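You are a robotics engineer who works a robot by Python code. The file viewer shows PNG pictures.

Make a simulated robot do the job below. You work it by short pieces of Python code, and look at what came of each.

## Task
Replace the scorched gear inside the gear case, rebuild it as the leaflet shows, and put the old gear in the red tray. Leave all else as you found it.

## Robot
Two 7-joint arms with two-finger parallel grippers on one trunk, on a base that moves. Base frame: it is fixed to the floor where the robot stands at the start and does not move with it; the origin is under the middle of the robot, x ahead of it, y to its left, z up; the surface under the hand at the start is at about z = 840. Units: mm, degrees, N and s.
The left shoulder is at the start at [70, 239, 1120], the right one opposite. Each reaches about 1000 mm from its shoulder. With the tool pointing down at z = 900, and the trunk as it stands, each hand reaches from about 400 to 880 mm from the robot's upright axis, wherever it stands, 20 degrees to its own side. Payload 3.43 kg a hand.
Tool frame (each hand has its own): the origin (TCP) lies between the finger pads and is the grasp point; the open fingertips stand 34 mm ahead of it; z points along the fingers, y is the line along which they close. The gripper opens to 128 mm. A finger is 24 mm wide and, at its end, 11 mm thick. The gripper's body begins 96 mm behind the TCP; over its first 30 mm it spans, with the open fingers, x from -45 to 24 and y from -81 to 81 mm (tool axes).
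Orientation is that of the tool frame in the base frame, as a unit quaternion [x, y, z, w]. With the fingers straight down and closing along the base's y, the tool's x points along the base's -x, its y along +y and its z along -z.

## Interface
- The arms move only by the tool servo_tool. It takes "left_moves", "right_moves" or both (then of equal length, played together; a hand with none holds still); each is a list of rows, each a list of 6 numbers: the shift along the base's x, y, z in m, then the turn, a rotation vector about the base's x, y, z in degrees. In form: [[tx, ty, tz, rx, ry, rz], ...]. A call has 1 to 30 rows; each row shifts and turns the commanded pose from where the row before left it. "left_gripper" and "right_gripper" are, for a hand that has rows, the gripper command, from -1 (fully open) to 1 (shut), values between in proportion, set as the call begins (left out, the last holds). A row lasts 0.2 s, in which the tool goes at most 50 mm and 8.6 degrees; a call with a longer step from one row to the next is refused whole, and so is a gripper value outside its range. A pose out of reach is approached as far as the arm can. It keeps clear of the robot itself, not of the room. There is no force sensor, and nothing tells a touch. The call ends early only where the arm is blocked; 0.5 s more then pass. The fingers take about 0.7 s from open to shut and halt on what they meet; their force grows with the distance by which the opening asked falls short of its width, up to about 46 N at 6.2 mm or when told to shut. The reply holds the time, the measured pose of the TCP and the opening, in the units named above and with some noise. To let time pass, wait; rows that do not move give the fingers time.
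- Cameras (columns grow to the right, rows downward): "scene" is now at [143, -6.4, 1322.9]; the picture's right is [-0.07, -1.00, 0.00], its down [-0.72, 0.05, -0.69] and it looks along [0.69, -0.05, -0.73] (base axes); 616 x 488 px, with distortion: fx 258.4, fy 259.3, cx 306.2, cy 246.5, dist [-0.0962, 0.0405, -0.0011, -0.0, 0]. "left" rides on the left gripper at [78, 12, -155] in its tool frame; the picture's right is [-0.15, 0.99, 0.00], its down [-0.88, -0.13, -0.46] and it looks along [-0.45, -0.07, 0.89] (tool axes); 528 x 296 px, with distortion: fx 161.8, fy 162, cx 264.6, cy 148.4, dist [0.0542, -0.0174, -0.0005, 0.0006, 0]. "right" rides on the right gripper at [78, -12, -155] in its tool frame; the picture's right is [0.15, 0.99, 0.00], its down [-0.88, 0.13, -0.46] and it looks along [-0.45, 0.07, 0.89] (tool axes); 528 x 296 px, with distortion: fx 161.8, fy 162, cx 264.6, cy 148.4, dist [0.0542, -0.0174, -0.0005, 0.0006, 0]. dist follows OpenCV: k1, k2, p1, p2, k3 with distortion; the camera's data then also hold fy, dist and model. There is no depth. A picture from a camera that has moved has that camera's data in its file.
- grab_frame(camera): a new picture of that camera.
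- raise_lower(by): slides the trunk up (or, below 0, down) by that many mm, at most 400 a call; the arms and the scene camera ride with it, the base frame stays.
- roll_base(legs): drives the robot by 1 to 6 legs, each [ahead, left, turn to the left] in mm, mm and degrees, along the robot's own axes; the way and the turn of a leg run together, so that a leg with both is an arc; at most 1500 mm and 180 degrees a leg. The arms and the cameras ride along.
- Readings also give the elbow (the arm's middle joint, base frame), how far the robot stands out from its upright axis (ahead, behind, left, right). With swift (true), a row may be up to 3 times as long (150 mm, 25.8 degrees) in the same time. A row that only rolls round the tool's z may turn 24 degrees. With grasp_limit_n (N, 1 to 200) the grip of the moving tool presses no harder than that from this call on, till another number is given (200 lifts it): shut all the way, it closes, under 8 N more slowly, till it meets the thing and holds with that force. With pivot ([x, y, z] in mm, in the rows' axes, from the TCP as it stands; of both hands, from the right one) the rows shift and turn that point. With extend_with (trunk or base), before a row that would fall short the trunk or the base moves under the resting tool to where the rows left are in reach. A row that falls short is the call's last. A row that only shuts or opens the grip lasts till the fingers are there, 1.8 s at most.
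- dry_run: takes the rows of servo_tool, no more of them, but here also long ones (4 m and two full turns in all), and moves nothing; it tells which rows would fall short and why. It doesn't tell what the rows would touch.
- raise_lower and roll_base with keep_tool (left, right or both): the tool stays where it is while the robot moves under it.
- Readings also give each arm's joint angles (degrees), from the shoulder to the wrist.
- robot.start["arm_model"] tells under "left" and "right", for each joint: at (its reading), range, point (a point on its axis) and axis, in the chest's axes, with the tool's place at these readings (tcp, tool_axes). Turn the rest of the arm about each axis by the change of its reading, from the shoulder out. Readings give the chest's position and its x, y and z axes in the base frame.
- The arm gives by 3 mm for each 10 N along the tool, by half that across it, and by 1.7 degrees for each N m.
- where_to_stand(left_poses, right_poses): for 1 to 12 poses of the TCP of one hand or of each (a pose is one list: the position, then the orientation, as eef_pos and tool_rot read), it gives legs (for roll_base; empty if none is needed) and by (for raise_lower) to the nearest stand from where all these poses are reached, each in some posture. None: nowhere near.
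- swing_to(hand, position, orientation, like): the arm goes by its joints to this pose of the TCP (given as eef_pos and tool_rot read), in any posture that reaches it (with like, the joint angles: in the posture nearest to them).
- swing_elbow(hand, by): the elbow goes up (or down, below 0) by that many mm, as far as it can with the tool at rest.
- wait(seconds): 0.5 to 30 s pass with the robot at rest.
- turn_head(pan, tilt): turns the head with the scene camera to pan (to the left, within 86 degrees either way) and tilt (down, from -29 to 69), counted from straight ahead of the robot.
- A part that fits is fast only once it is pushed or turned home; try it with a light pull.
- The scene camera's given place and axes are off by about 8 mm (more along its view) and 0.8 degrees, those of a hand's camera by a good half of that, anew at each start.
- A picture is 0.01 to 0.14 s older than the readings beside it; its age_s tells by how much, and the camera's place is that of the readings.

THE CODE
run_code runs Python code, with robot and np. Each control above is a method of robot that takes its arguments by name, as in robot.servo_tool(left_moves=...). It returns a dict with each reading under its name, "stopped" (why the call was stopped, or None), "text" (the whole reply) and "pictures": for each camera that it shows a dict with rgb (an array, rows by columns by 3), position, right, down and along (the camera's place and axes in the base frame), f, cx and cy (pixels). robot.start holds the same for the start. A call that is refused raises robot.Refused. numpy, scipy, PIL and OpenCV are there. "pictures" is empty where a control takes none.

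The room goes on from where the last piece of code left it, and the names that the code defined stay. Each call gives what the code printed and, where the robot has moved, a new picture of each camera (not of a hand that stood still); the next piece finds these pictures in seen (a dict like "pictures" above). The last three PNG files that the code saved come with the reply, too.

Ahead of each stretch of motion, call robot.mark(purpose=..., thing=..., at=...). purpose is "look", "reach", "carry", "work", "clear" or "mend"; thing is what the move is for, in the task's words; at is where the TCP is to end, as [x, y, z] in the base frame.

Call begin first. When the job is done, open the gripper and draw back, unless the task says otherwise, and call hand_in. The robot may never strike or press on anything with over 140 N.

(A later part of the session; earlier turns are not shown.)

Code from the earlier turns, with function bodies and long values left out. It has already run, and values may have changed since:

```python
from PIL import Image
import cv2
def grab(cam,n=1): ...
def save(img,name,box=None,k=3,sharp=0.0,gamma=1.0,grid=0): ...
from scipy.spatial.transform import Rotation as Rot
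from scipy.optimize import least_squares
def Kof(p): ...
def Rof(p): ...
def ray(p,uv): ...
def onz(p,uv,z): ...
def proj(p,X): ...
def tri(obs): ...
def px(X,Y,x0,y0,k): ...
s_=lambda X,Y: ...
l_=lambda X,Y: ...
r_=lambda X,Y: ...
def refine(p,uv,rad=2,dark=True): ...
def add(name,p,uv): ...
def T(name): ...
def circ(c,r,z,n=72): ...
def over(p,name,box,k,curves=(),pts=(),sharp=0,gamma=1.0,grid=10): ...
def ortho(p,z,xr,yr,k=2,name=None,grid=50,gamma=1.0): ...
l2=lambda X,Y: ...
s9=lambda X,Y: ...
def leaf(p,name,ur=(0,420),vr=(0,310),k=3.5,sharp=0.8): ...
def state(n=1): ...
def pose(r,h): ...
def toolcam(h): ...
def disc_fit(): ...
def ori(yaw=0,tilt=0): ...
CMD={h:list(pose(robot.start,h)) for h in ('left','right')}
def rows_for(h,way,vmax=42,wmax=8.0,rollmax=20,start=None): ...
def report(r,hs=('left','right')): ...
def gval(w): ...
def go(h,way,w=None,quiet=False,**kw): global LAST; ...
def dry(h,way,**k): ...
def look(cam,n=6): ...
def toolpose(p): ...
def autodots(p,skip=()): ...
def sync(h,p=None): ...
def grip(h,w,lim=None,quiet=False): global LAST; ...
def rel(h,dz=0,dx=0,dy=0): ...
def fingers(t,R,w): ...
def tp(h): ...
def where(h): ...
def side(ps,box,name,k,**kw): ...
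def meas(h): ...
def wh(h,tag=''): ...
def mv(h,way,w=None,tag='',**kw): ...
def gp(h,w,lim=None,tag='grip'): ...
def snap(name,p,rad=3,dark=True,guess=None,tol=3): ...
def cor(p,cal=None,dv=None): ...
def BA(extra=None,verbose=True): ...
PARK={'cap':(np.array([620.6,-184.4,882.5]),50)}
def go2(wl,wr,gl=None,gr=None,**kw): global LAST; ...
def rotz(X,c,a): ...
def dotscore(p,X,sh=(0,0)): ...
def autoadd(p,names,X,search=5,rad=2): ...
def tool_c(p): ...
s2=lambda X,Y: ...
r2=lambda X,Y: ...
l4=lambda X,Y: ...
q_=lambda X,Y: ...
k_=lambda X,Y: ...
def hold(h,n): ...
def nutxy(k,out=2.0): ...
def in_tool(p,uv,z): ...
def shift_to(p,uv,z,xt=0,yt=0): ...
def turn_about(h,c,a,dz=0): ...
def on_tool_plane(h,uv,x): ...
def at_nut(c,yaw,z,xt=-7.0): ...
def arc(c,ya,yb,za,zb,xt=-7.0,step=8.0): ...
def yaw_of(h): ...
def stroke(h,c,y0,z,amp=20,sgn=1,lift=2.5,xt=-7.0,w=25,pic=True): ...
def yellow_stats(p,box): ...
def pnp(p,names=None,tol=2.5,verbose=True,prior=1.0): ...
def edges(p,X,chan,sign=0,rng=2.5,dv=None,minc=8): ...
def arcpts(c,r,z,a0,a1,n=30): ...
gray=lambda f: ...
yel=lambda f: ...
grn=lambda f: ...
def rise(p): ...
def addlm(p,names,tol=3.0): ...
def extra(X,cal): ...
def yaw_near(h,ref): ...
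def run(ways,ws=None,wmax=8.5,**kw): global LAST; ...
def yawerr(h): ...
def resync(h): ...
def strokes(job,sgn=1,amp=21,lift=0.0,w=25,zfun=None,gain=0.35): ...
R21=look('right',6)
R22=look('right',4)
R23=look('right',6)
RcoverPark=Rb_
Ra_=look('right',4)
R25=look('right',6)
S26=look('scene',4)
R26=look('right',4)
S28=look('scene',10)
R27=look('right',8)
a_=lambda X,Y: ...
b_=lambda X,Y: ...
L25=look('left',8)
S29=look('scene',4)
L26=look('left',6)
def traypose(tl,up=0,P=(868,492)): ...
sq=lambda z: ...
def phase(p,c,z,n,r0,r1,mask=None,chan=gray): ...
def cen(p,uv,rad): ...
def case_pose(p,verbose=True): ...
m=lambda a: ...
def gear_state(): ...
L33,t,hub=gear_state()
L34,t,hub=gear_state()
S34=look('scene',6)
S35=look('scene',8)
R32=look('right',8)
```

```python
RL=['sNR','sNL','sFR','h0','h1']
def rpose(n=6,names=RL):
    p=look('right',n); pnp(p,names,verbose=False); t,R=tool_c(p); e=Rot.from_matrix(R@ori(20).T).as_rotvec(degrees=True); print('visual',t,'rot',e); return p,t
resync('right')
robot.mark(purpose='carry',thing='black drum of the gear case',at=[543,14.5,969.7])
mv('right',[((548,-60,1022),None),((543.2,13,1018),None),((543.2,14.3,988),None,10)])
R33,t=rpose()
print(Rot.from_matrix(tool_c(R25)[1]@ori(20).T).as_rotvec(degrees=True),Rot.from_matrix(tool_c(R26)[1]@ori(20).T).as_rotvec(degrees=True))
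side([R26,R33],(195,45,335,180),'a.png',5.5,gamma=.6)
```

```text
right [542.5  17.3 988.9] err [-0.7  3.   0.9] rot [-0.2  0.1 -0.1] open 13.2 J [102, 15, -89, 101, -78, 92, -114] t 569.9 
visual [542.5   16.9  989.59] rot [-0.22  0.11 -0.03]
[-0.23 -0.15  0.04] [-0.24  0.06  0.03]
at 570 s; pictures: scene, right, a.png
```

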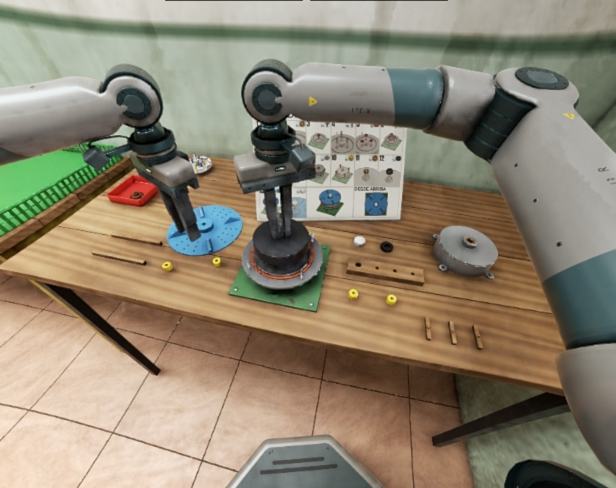

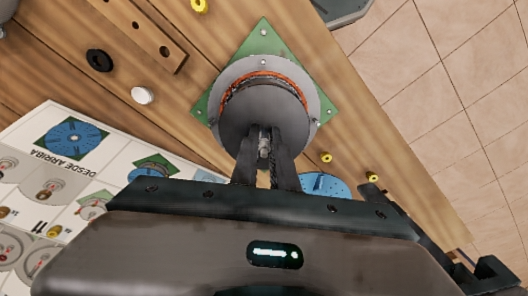

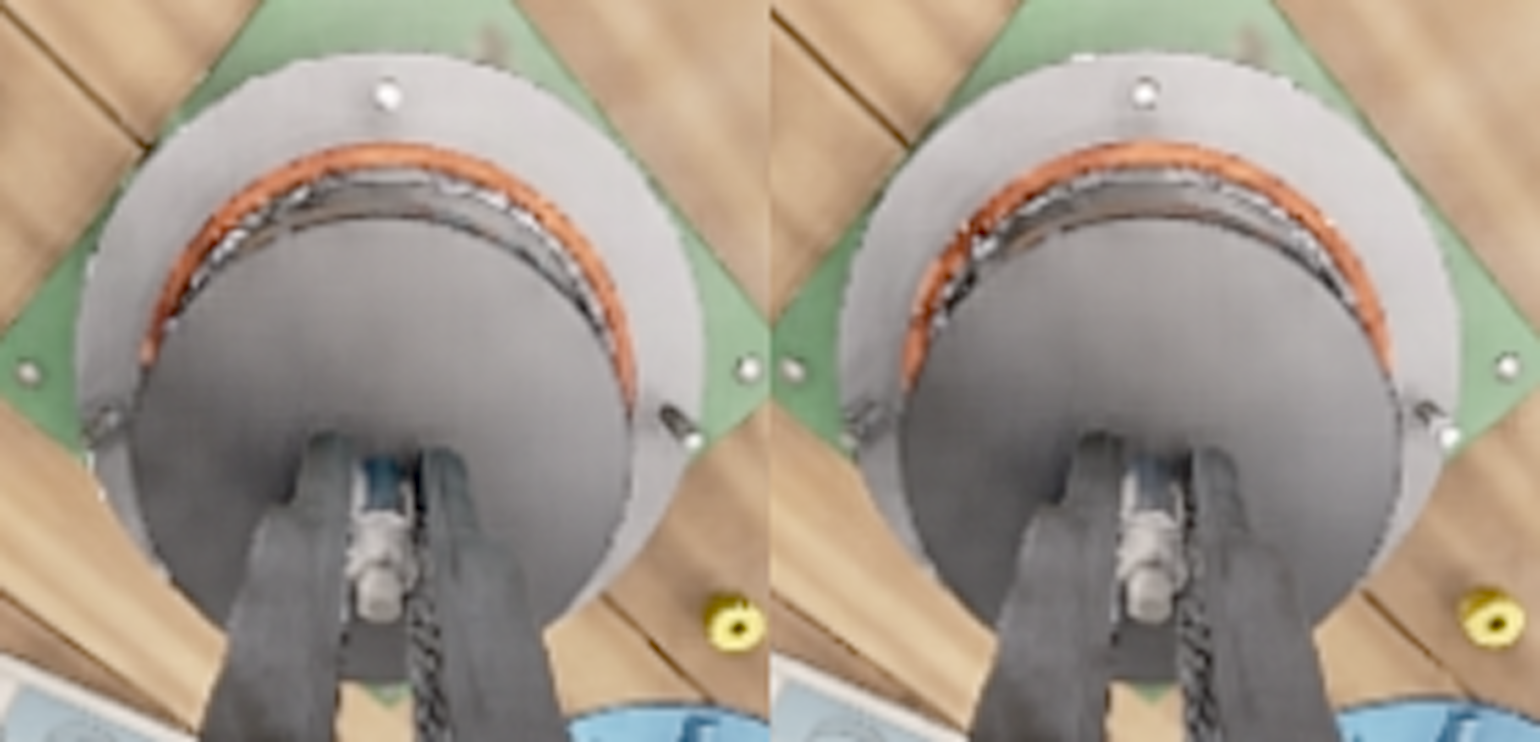

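```python
CMD['right'][0]=(t+meas('right'))/2
mv('right',[((543.0,15.5,984.5),None),((543.0,15.5,976),None,2.2)])
R34,t=rpose()
```

```text
right [542.8  14.7 979.4] err [-0.2 -0.8  3.4] rot [ 0.1 -0.1  0. ] open 13.2 J [101, 15, -90, 101, -79, 91, -114] t 571.1 
visual [543.6   14.77 980.1 ] rot [0.03 0.02 0.02]
at 571 s; pictures: scene, right
```

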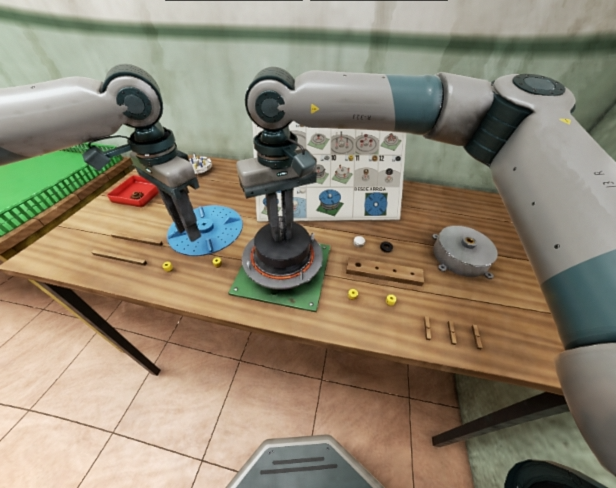

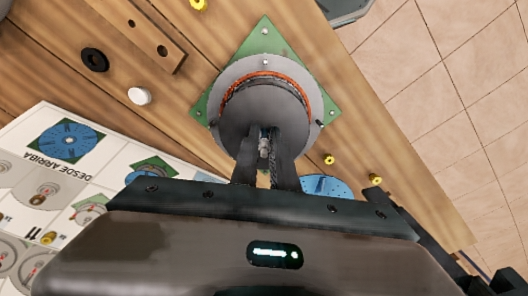

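```python
robot.mark(purpose='work',thing='black drum of the gear case',at=[543,15.5,969.7])
p0=CMD['right'][0].copy()
mv('right',[(p0+[-0.2,0.8,3.5],ori(20)),(p0+[-0.2,0.8,3.5],ori(21.3)),(p0+[-0.2,0.8,0],None,1.8)])
R35,t=rpose()
```

```text
right [543.9  14.9 977. ] err [ 1.1 -1.4  1. ] rot [-0.   0.1 -0.2] open 13.2 J [101, 15, -90, 101, -79, 91, -115] t 572.3 
visual [543.82  14.74 977.58] rot [-0.03  0.15  1.2 ]
at 572 s; pictures: scene
```

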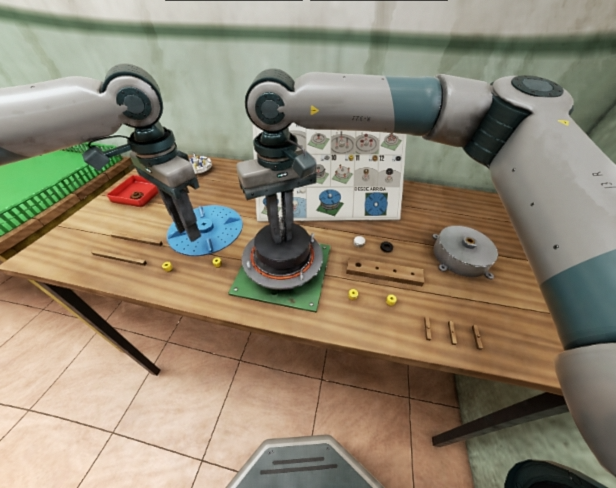

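```python
mv('right',[(rel('right',-9.5,-0.5,0.6),None,2.4)])
R36,t=rpose(); S36=look('scene',6)
side([R25,R36],(195,45,335,180),'a.png',5.5,gamma=.6); side([S26,S36],(230,205,330,300),'b.png',7.5,gamma=.6)
```

```text
right [541.5  16.4 969.6] err [-0.8 -0.5  3.1] rot [ 0.   0.  -0.2] open 13.2 J [100, 15, -90, 102, -80, 90, -114] t 573.3 
visual [541.91  15.96 970.11] rot [-0.07  0.01  1.2 ]
at 573 s; pictures: scene, right, a.png, b.png
```

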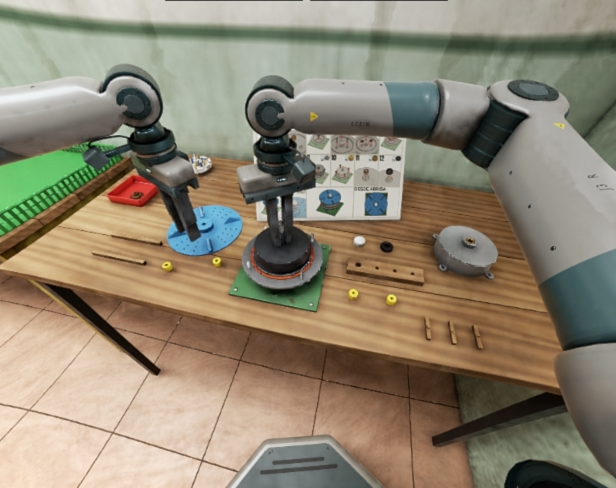

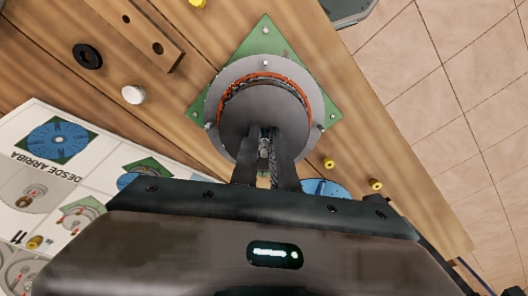

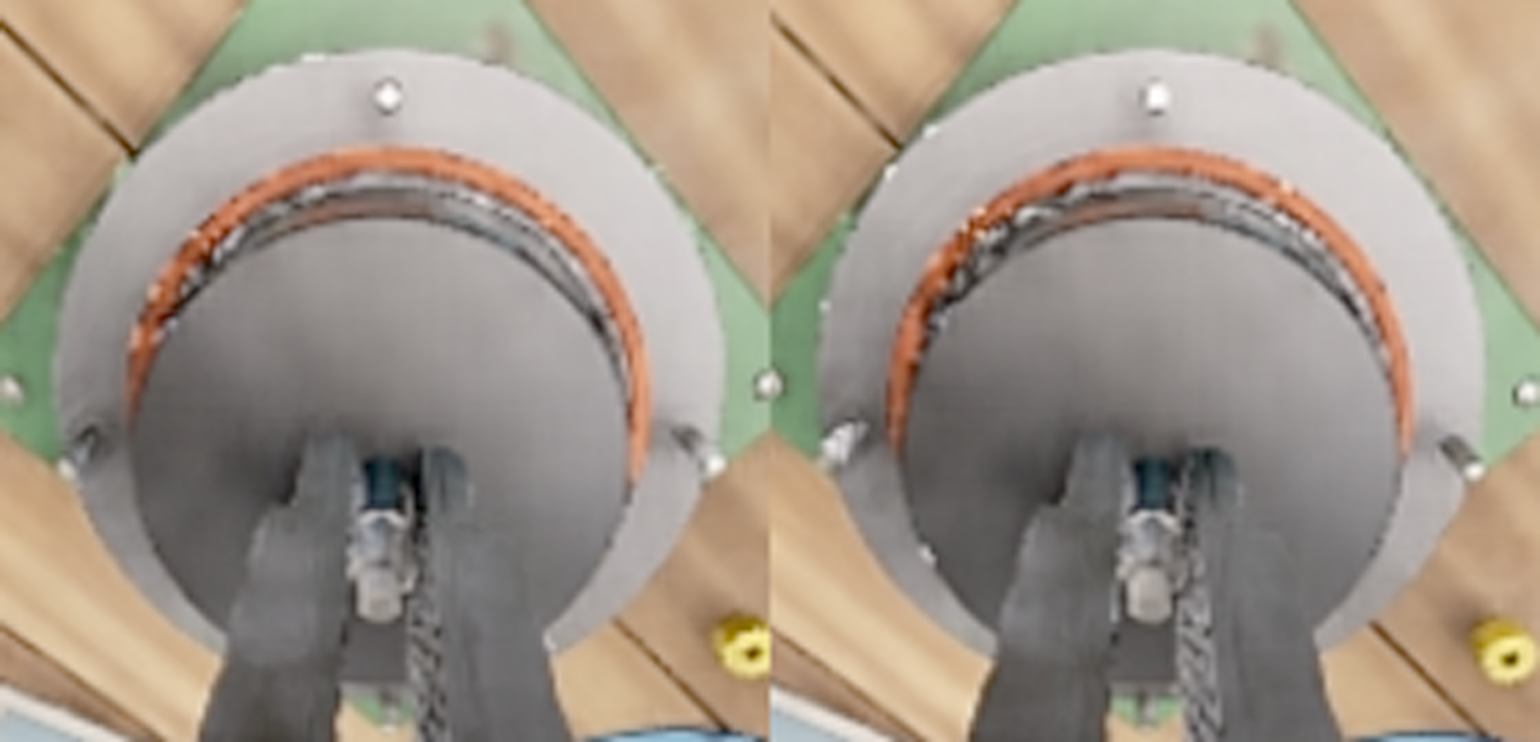

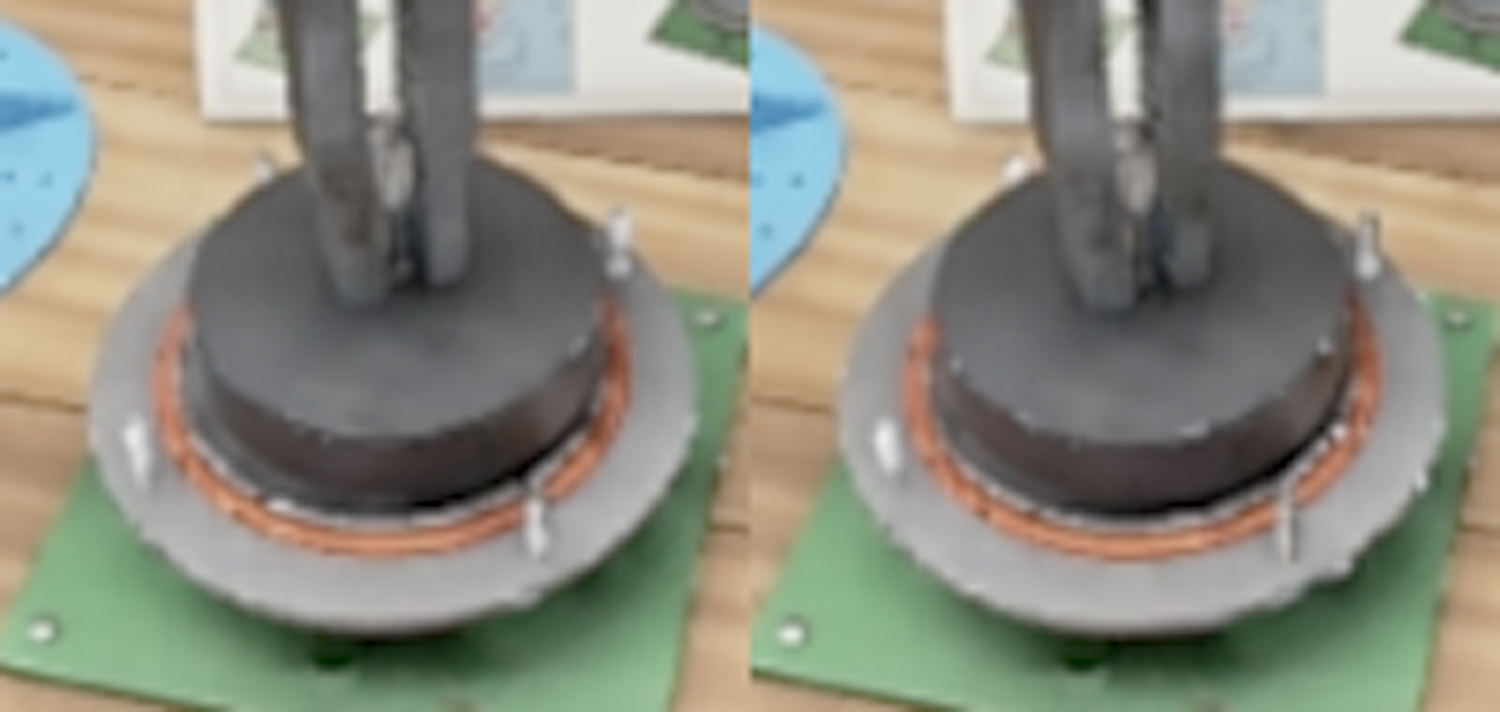

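```python
mv('right',[(rel('right',2.3,0.9,0),None),(rel('right',2.3,0.9,0),ori(29.3))],wmax=4,rollmax=4)
R37,t=rpose()
robot.mark(purpose='clear',thing='black drum of the gear case',at=[543,16,1036])
gp('right',44); R38,t=rpose(); resync('right')
pc=PARK['cover'][0]; print(pc)
robot.mark(purpose='reach',thing='cover of the gear case',at=[560,-450.5,919])
mv('right',[(rel('right',30),None,15),(rel('right',64),None,34),((550,-130,1035),ori(24)),((558,-380,995),ori(20)),((559.5,-449,975),None),((559.5,-450.3,945),None,15)])
R39=look('right',6); S37=look('scene',6)
side([R37,R38],(235,100,295,170),'a.png',12,gamma=.6)
side([RcoverPark,R39],(195,40,335,185),'b.png',5.5)
```

```text
right [543.9  16.2 970. ] err [ 0.7 -0.7  1.2] rot [ 0.   0.  -0.3] open 13.2 J [100, 15, -90, 101, -80, 91, -123] t 574.3 
visual [544.18  15.73 969.27] rot [-0.01 -0.05  9.14]
grip right [544.   16.2 970.1] err [ 0.8 -0.7  1.3] rot [-0.1 -0.  -0.2] open 44.2 J [100, 15, -90, 101, -80, 91, -123] t 575.0 
visual [544.15  15.7  969.4 ] rot [-0.06  0.02  9.12]
[ 560.   -450.18  919.3 ]
 right [ 559.3 -450.2  944.6] err [-0.2  0.1 -0.4] rot [ 0.1  0.  -0.2] open 44.2 J [97, 67, -90, 103, -86, 96, -164] t 580.0
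at 580 s; pictures: scene, right, a.png, b.png
```

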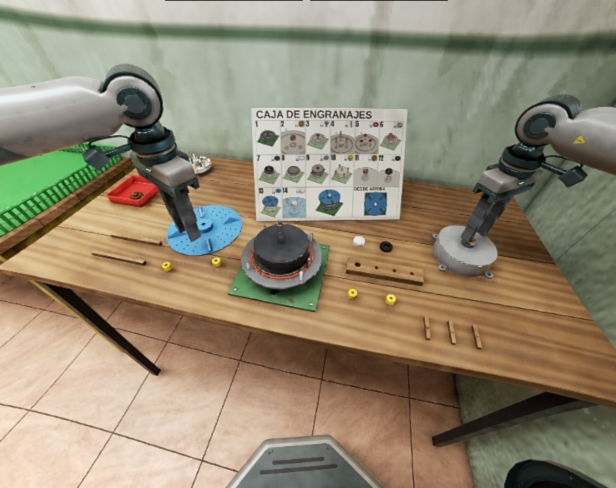

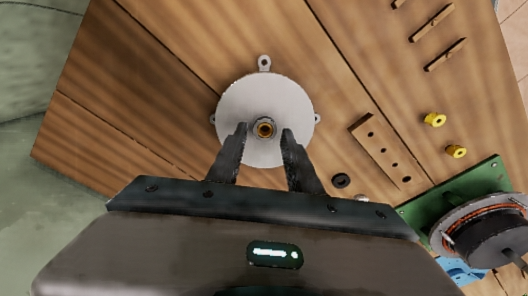

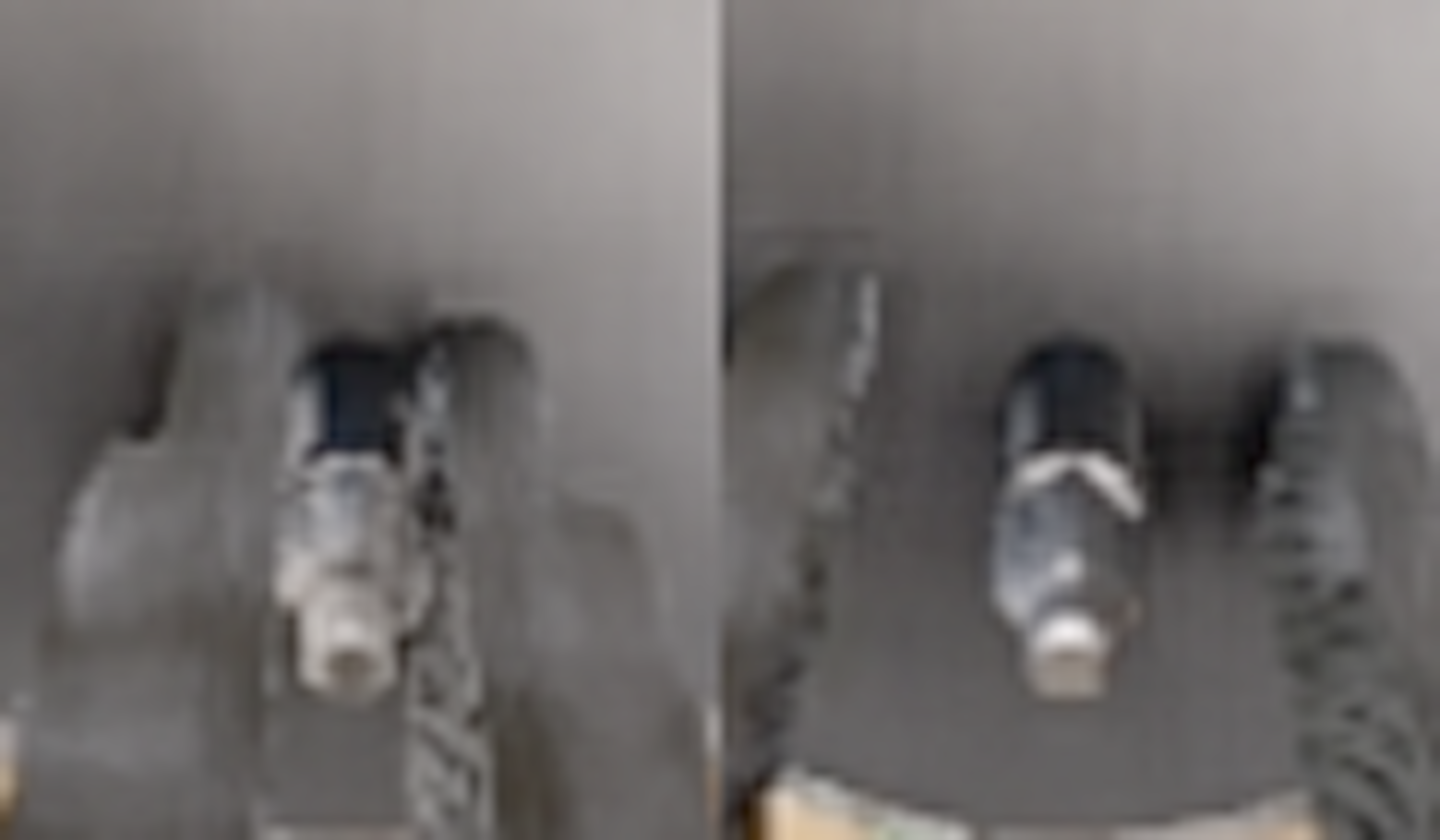

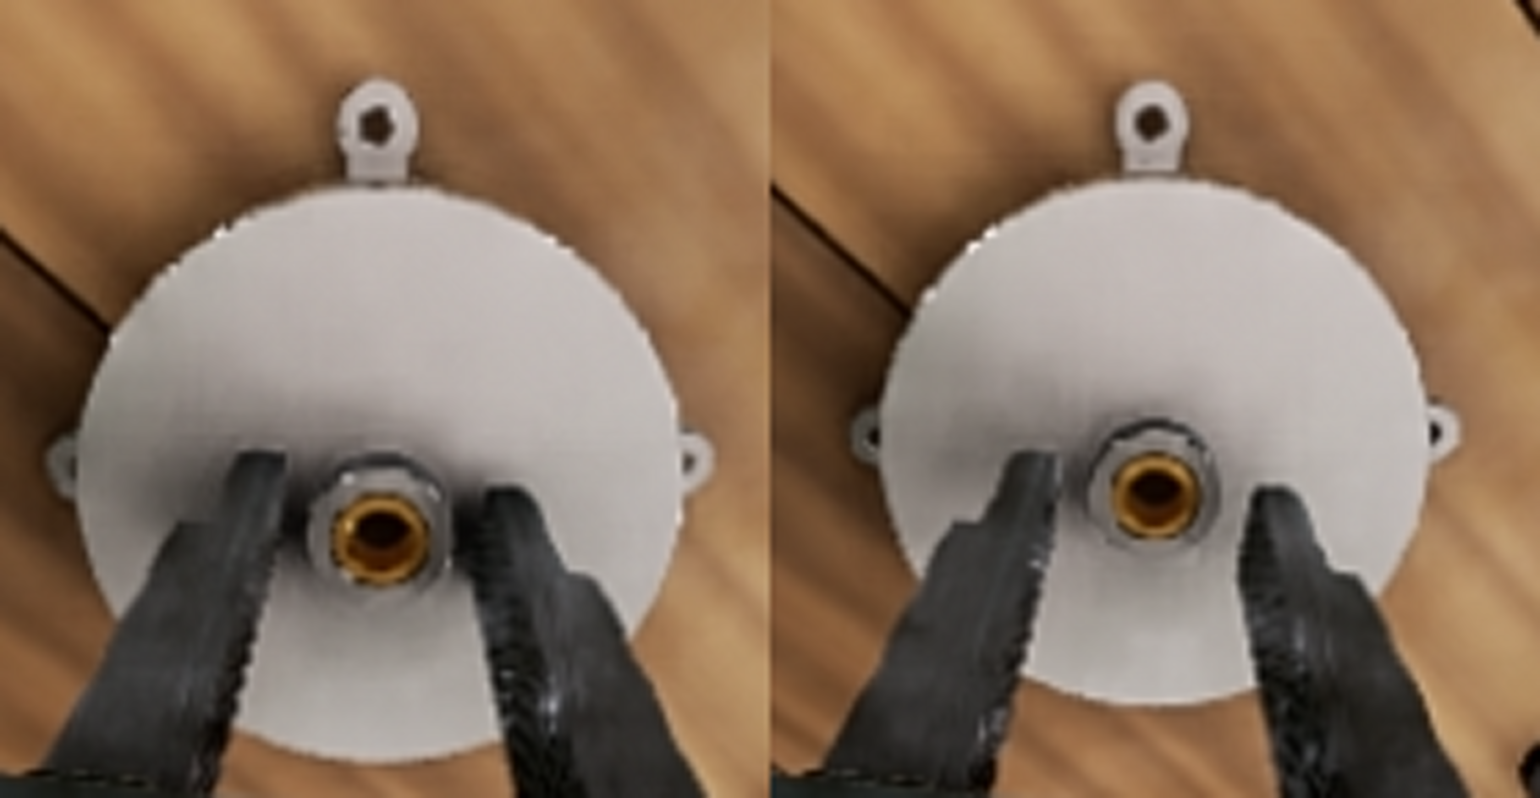

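```python
p=look('right'); Rc0=p
im=np.vstack([np.hstack([p['rgb'],RcoverPark['rgb']]),np.hstack([R21['rgb'],R22['rgb']])])
Image.fromarray(cv2.resize(im,None,fx=1.6,fy=1.6,interpolation=cv2.INTER_CUBIC)).save('a.png')
s=look('scene'); save(s['rgb'],'b.png',None,2)
print(CMD, meas('right'))
```

```text
{'left': [array([560., 215., 985.]), array([[-0.75,  0.66,  0.  ],
       [ 0.66,  0.75,  0.  ],
       [ 0.  ,  0.  , -1.  ]])], 'right': [array([ 559.5, -450.3,  945. ]), array([[-0.94, -0.34,  0.  ],
       [-0.34,  0.94,  0.  ],
       [ 0.  ,  0.  , -1.  ]])]} [ 559.35 -450.19  944.58]
at 580 s; pictures: a.png, b.png
```

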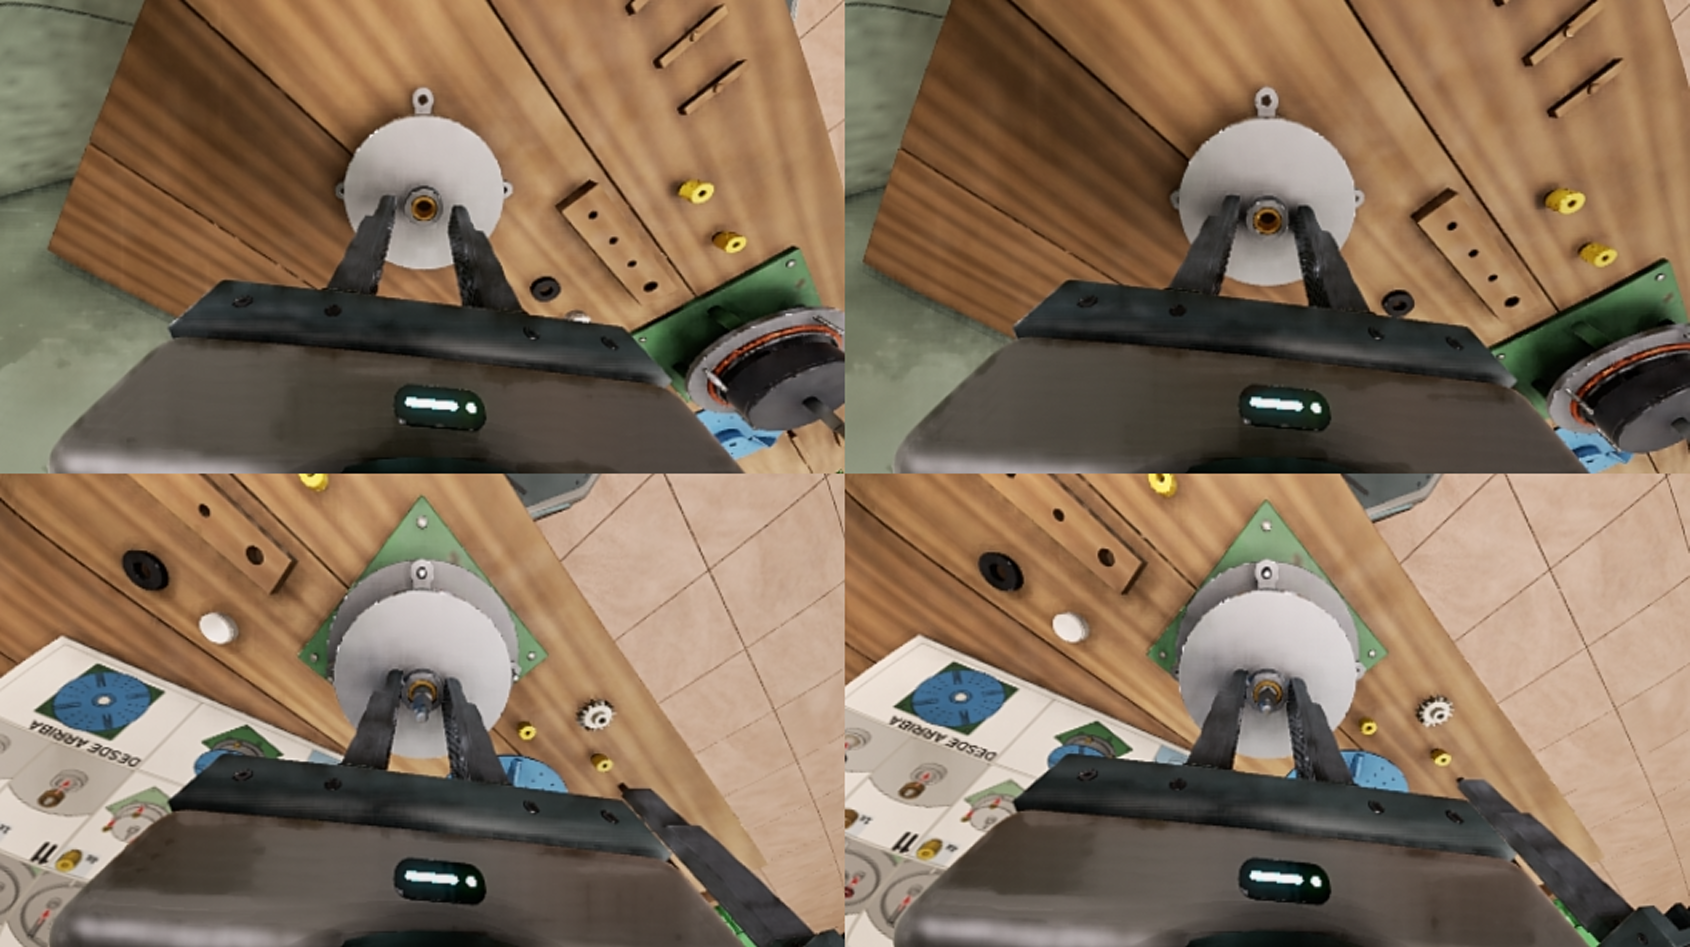

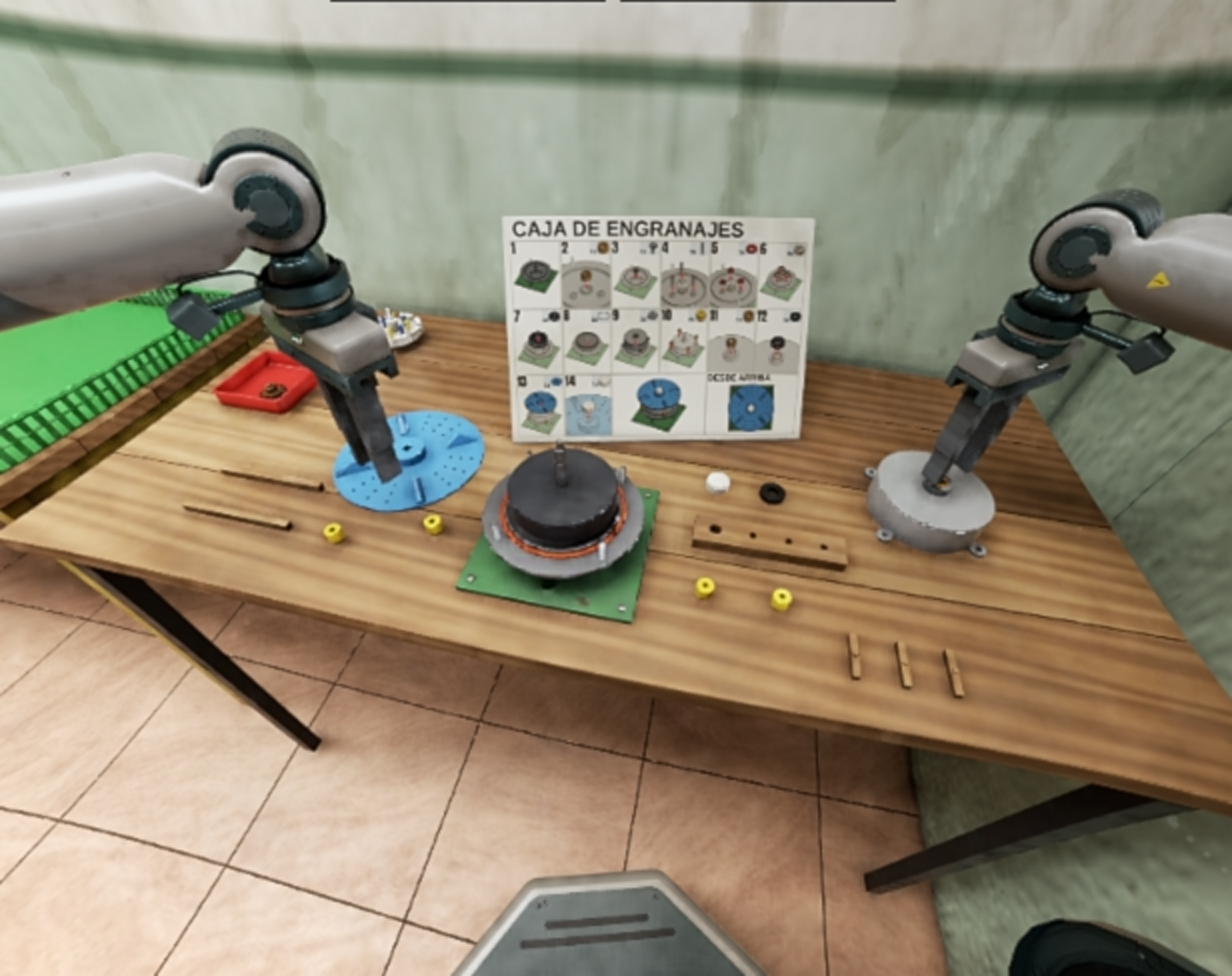

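```python
robot.mark(purpose='reach',thing='cover',at=[560,-450,919])
resync('right')
mv('right',[((560.0,-450.2,919.3),ori(20),14)])
p=look('right'); Rc1=p
side([p,RcoverPark],(200,40,330,190),'a.png',6)
```

```text
right [ 558.3 -450.9  918.9] err [-1.7 -0.7 -0.4] rot [-0.   0.1 -0.1] open 44.2 J [95, 67, -91, 104, -87, 93, -164] t 580.9
at 581 s; pictures: scene, right, a.png
```

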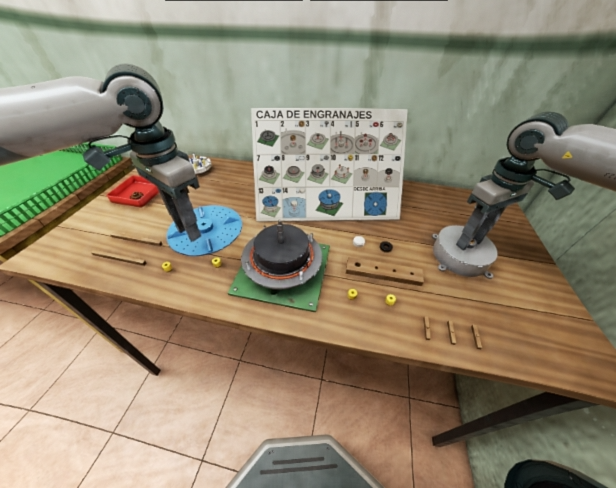

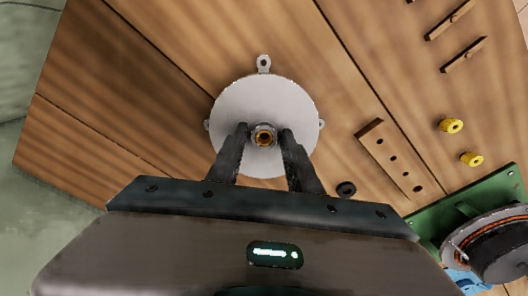

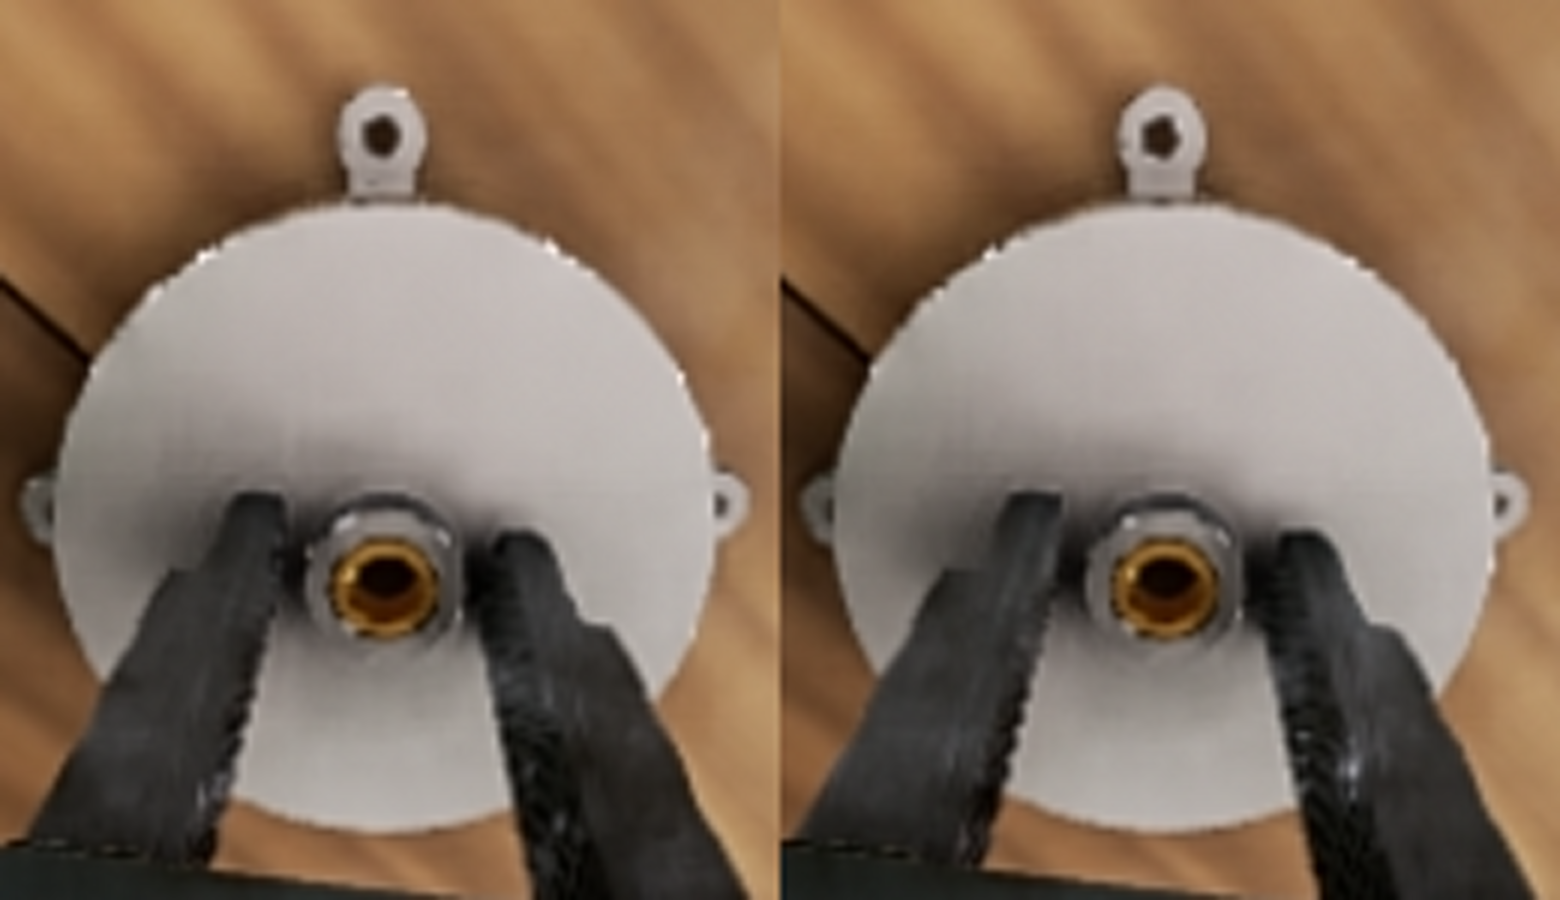

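```python
gp('right',0)
Rc2=look('right')
robot.mark(purpose='carry',thing='cover',at=[541.8,16.4,975])
resync('right')
mv('right',[(rel('right',25),None,25),((556,-400,1010),None),((550,-290,1075),None),((546,-190,1095),None),((542.5,-20,1095),None),((541.8,16.4,1088),None,20),((541.8,16.4,1046),None,22)])
p=look('right'); Rc3=p
pnp(p,['sNR','sNL','sFR','h0','h1','h2','h3']); t,R=tool_c(p); print(t,Rot.from_matrix(R@ori(20).T).as_rotvec(degrees=True))
side([p,R23,R22],(200,20,330,190),'a.png',4.3)
```

```text
grip right [ 558.3 -451.1  918.9] err [-1.7 -0.9 -0.4] rot [ 0.1  0.  -0.1] open 33.2 J [95, 67, -91, 104, -87, 93, -164] t 582.0 
 right [ 544.2   16.6 1047.1] err [2.4 0.2 1.1] rot [ 0.   0.  -0.1] open 33.2 J [107, 14, -87, 98, -73, 95, -116] t 587.0 
['sNR', 'sNL', 'sFR', 'h0', 'h1', 'h2'] dv [ 0.41 -0.2   0.25 -0.04 -0.02 -0.01] res 0.7817001575141092
[ 543.95   16.24 1047.22] [-0.03  0.01 -0.11]
at 587 s; pictures: scene, right, a.png
```

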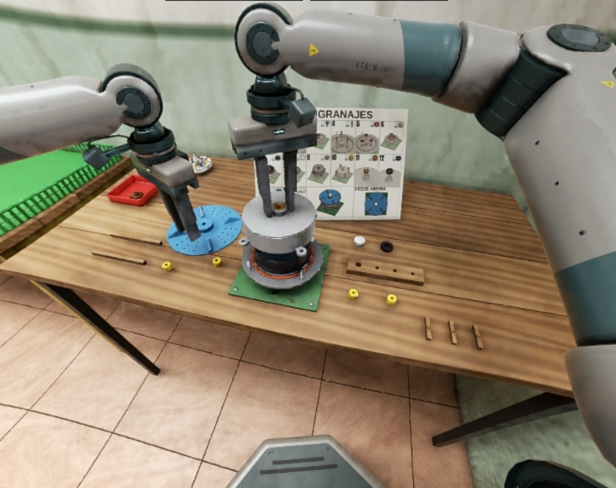

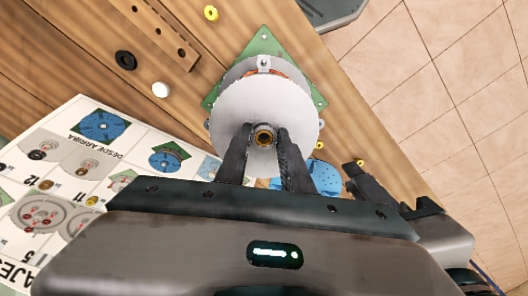

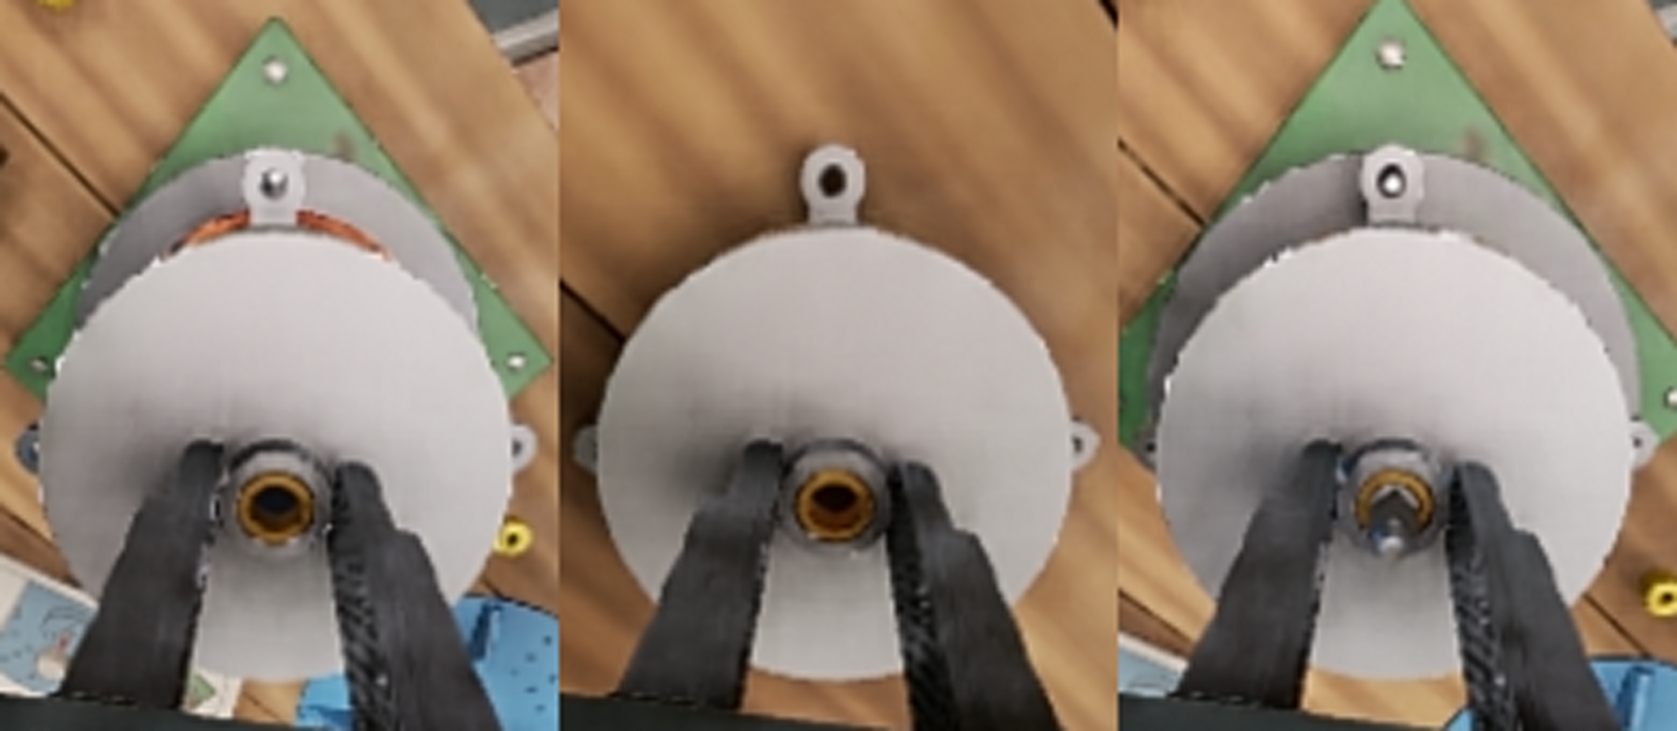

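```python
def fitcover(p,verbose=True):
    t,R=tool_c(p)
    out={}
    # bronze ring outer edge, cover top rim, ear outline
    chan=lambda f:(f[...,0]-f[...,2])
    c=t[:2].copy(); zt=t[2]-24.9
    for it in range(3):
        X=circ(c,10.0,zt,48)[:-1]; E=edges(p,X,chan,0,2.0,minc=15)
        P=np.array([onz(cor(p),e[1],zt)[:2] for e in E])
        o=least_squares(lambda v:np.linalg.norm(P-v[:2],axis=1)-v[2],np.r_[c,10],loss='soft_l1',f_scale=0.3); c=o.x[:2]
    out['bush']=(R.T@(np.r_[c,zt]-t))[:2]; rb=o.x[2]
    if verbose: print('tcp',t,'bush in tool',out['bush'],'r',rb,len(E),'world',c)
    return out
for nm in ['R21','R22','R23','Rc2','Rc3']:
    p=globals()[nm]
    if nm in('R21','R22'): pnp(p,['sNR','sNL','sFR','h0','h1','h2','h3'],verbose=False)
    print(nm); fitcover(p)
# ear centre by symmetry
for nm in ['R21','R22','R23','Rc2','Rc3']:
    p=globals()[nm]; print(nm,cen(p,(263.7,61.8),3.5))
side([Rc3,Rc2,R23,R22,R21],(250,48,278,78),'a.png',11)
```

```text
R21
tcp [542.27  16.15 974.85] bush in tool [-0.51 -0.41] r 11.156524782536913 33 world [542.9   15.93]
R22
tcp [541.55  15.62 986.78] bush in tool [-0.8 -0.1] r 11.138130059280792 34 world [542.32  15.84]
R23
tcp [ 560.54 -451.81  920.44] bush in tool [-0.9  -0.12] r 10.975857933428676 39 world [ 561.41 -451.56]
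Rc2
tcp [ 557.75 -450.89  919.23] bush in tool [-1.68 -0.15] r 10.821069552526653 36 world [ 559.32 -450.4 ]
Rc3
tcp [ 543.95   16.24 1047.22] bush in tool [-1.54 -0.2 ] r 11.011377917732867 40 world [545.46  16.56]
R21 [263.32  61.69]
R22 [263.36  62.29]
R23 [263.1   61.75]
Rc2 [262.87  62.31]
Rc3 [266.33  57.77]
at 587 s; pictures: a.png
```

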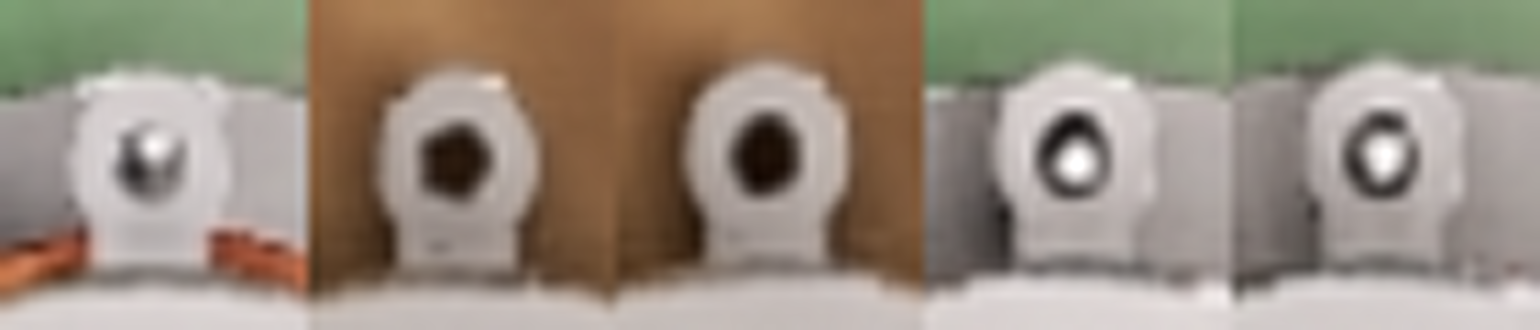

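```python
resync('right')
mv('right',[((541.8,15.8,1036),None,12),((541.8,15.8,1027),None,9)])
p=look('right'); Rc4=p
pnp(p,['sNR','sNL','sFR','h0','h1','h2','h3'],verbose=False); fitcover(p)
side([p,Rc3,R22],(200,20,330,190),'a.png',4.3)
```

```text
right [ 542.1   16.8 1026.7] err [ 0.3  1.  -0.3] rot [ 0.   0.  -0.1] open 33.2 J [106, 15, -89, 99, -74, 93, -115] t 587.9 
tcp [ 541.92   15.89 1026.98] bush in tool [-1.52 -0.23] r 11.016104584647328 43 world [543.4   16.16]
at 588 s; pictures: scene, right, a.png
```

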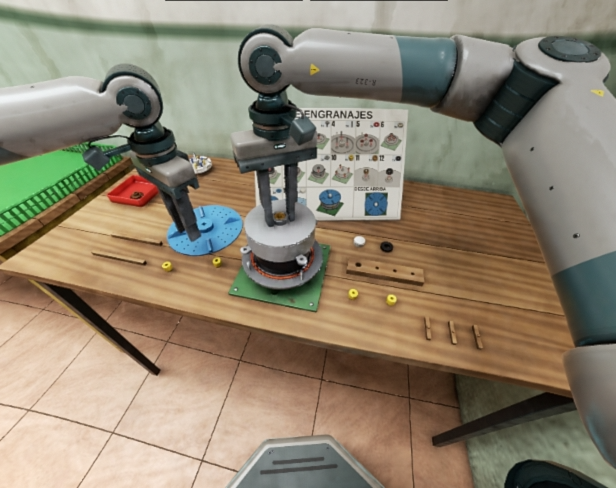

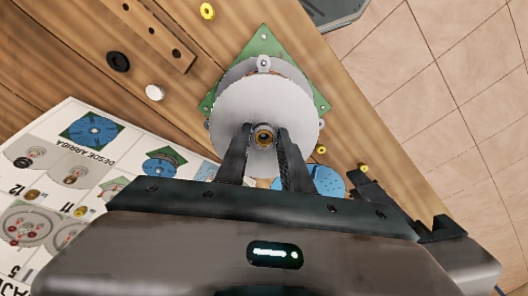

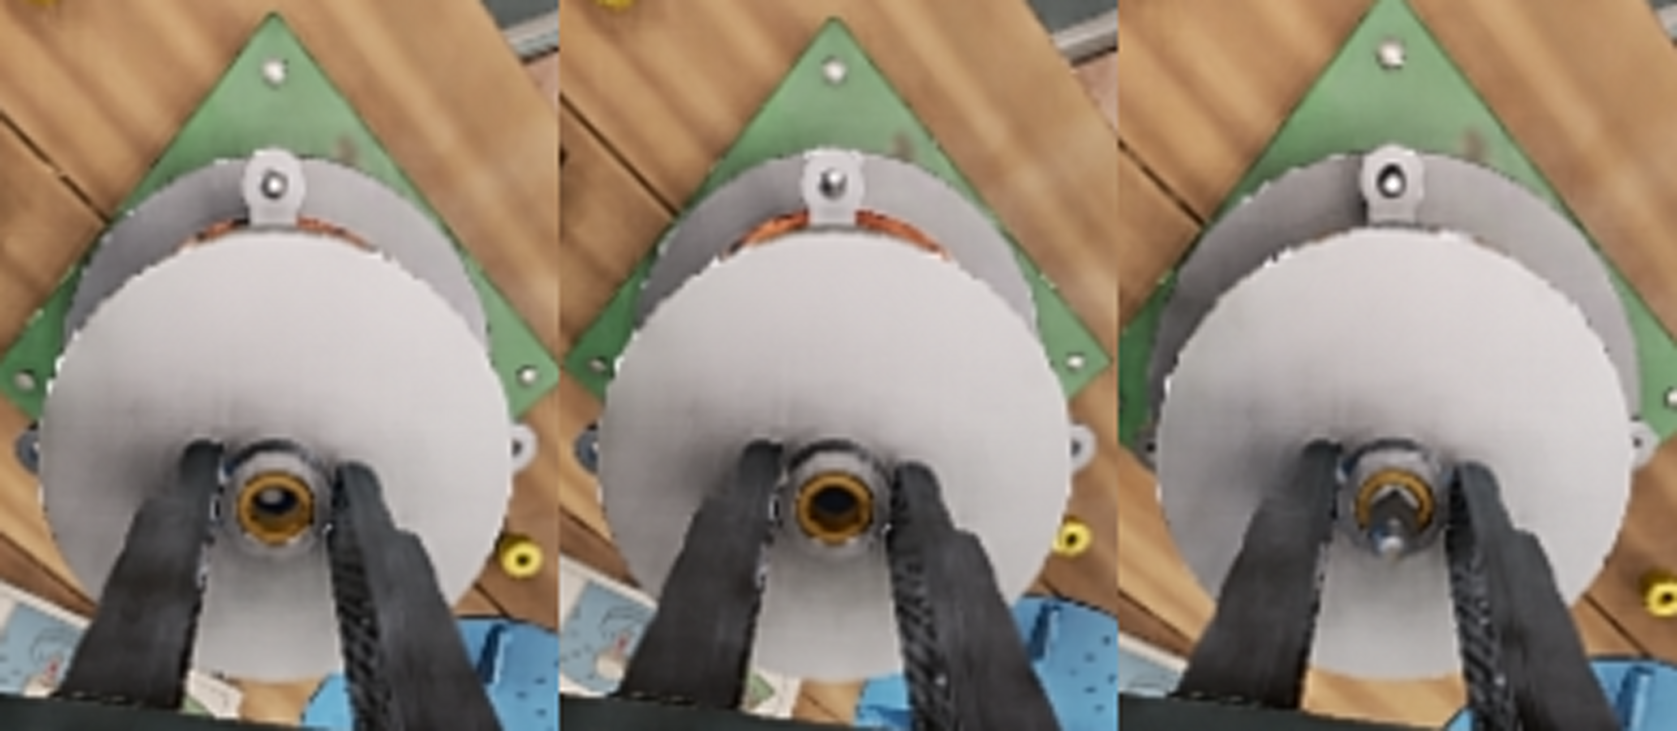

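```python
u=cen(Rc4,(262.4,135.0),2.0); print(u,onz(cor(Rc4),u,990))
c0=CMD['right'][0].copy()
mv('right',[(rel('right',-8,-0.2,-0.5),None,4)])
t=meas('right')
if t[2]-CMD['right'][0][2]<1.6:
    mv('right',[(rel('right',-14),None,5)])
p=look('right'); Rc5=p
pnp(p,['sNR','sNL','sFR','h0','h1','h2','h3'],verbose=False); fitcover(p)
side([p,Rc4,R22],(200,20,330,190),'a.png',4.3)
```

```text
[262.67 134.76] [544.81  15.57 990.  ]
 right [ 541.    15.9 1019.3] err [-0.6  0.6  0.3] rot [ 0.1 -0.1  0.1] open 33.2 J [106, 15, -89, 100, -75, 92, -114] t 588.7 
 right [ 540.2   14.9 1004.6] err [-1.4 -0.4 -0.4] rot [-0.   0.1 -0.1] open 33.2 J [104, 15, -90, 101, -76, 91, -114] t 589.7 
tcp [ 540.42   14.56 1004.51] bush in tool [-2.07 -0.5 ] r 11.094176174235354 48 world [542.52  14.79]
at 590 s; pictures: scene, right, a.png
```

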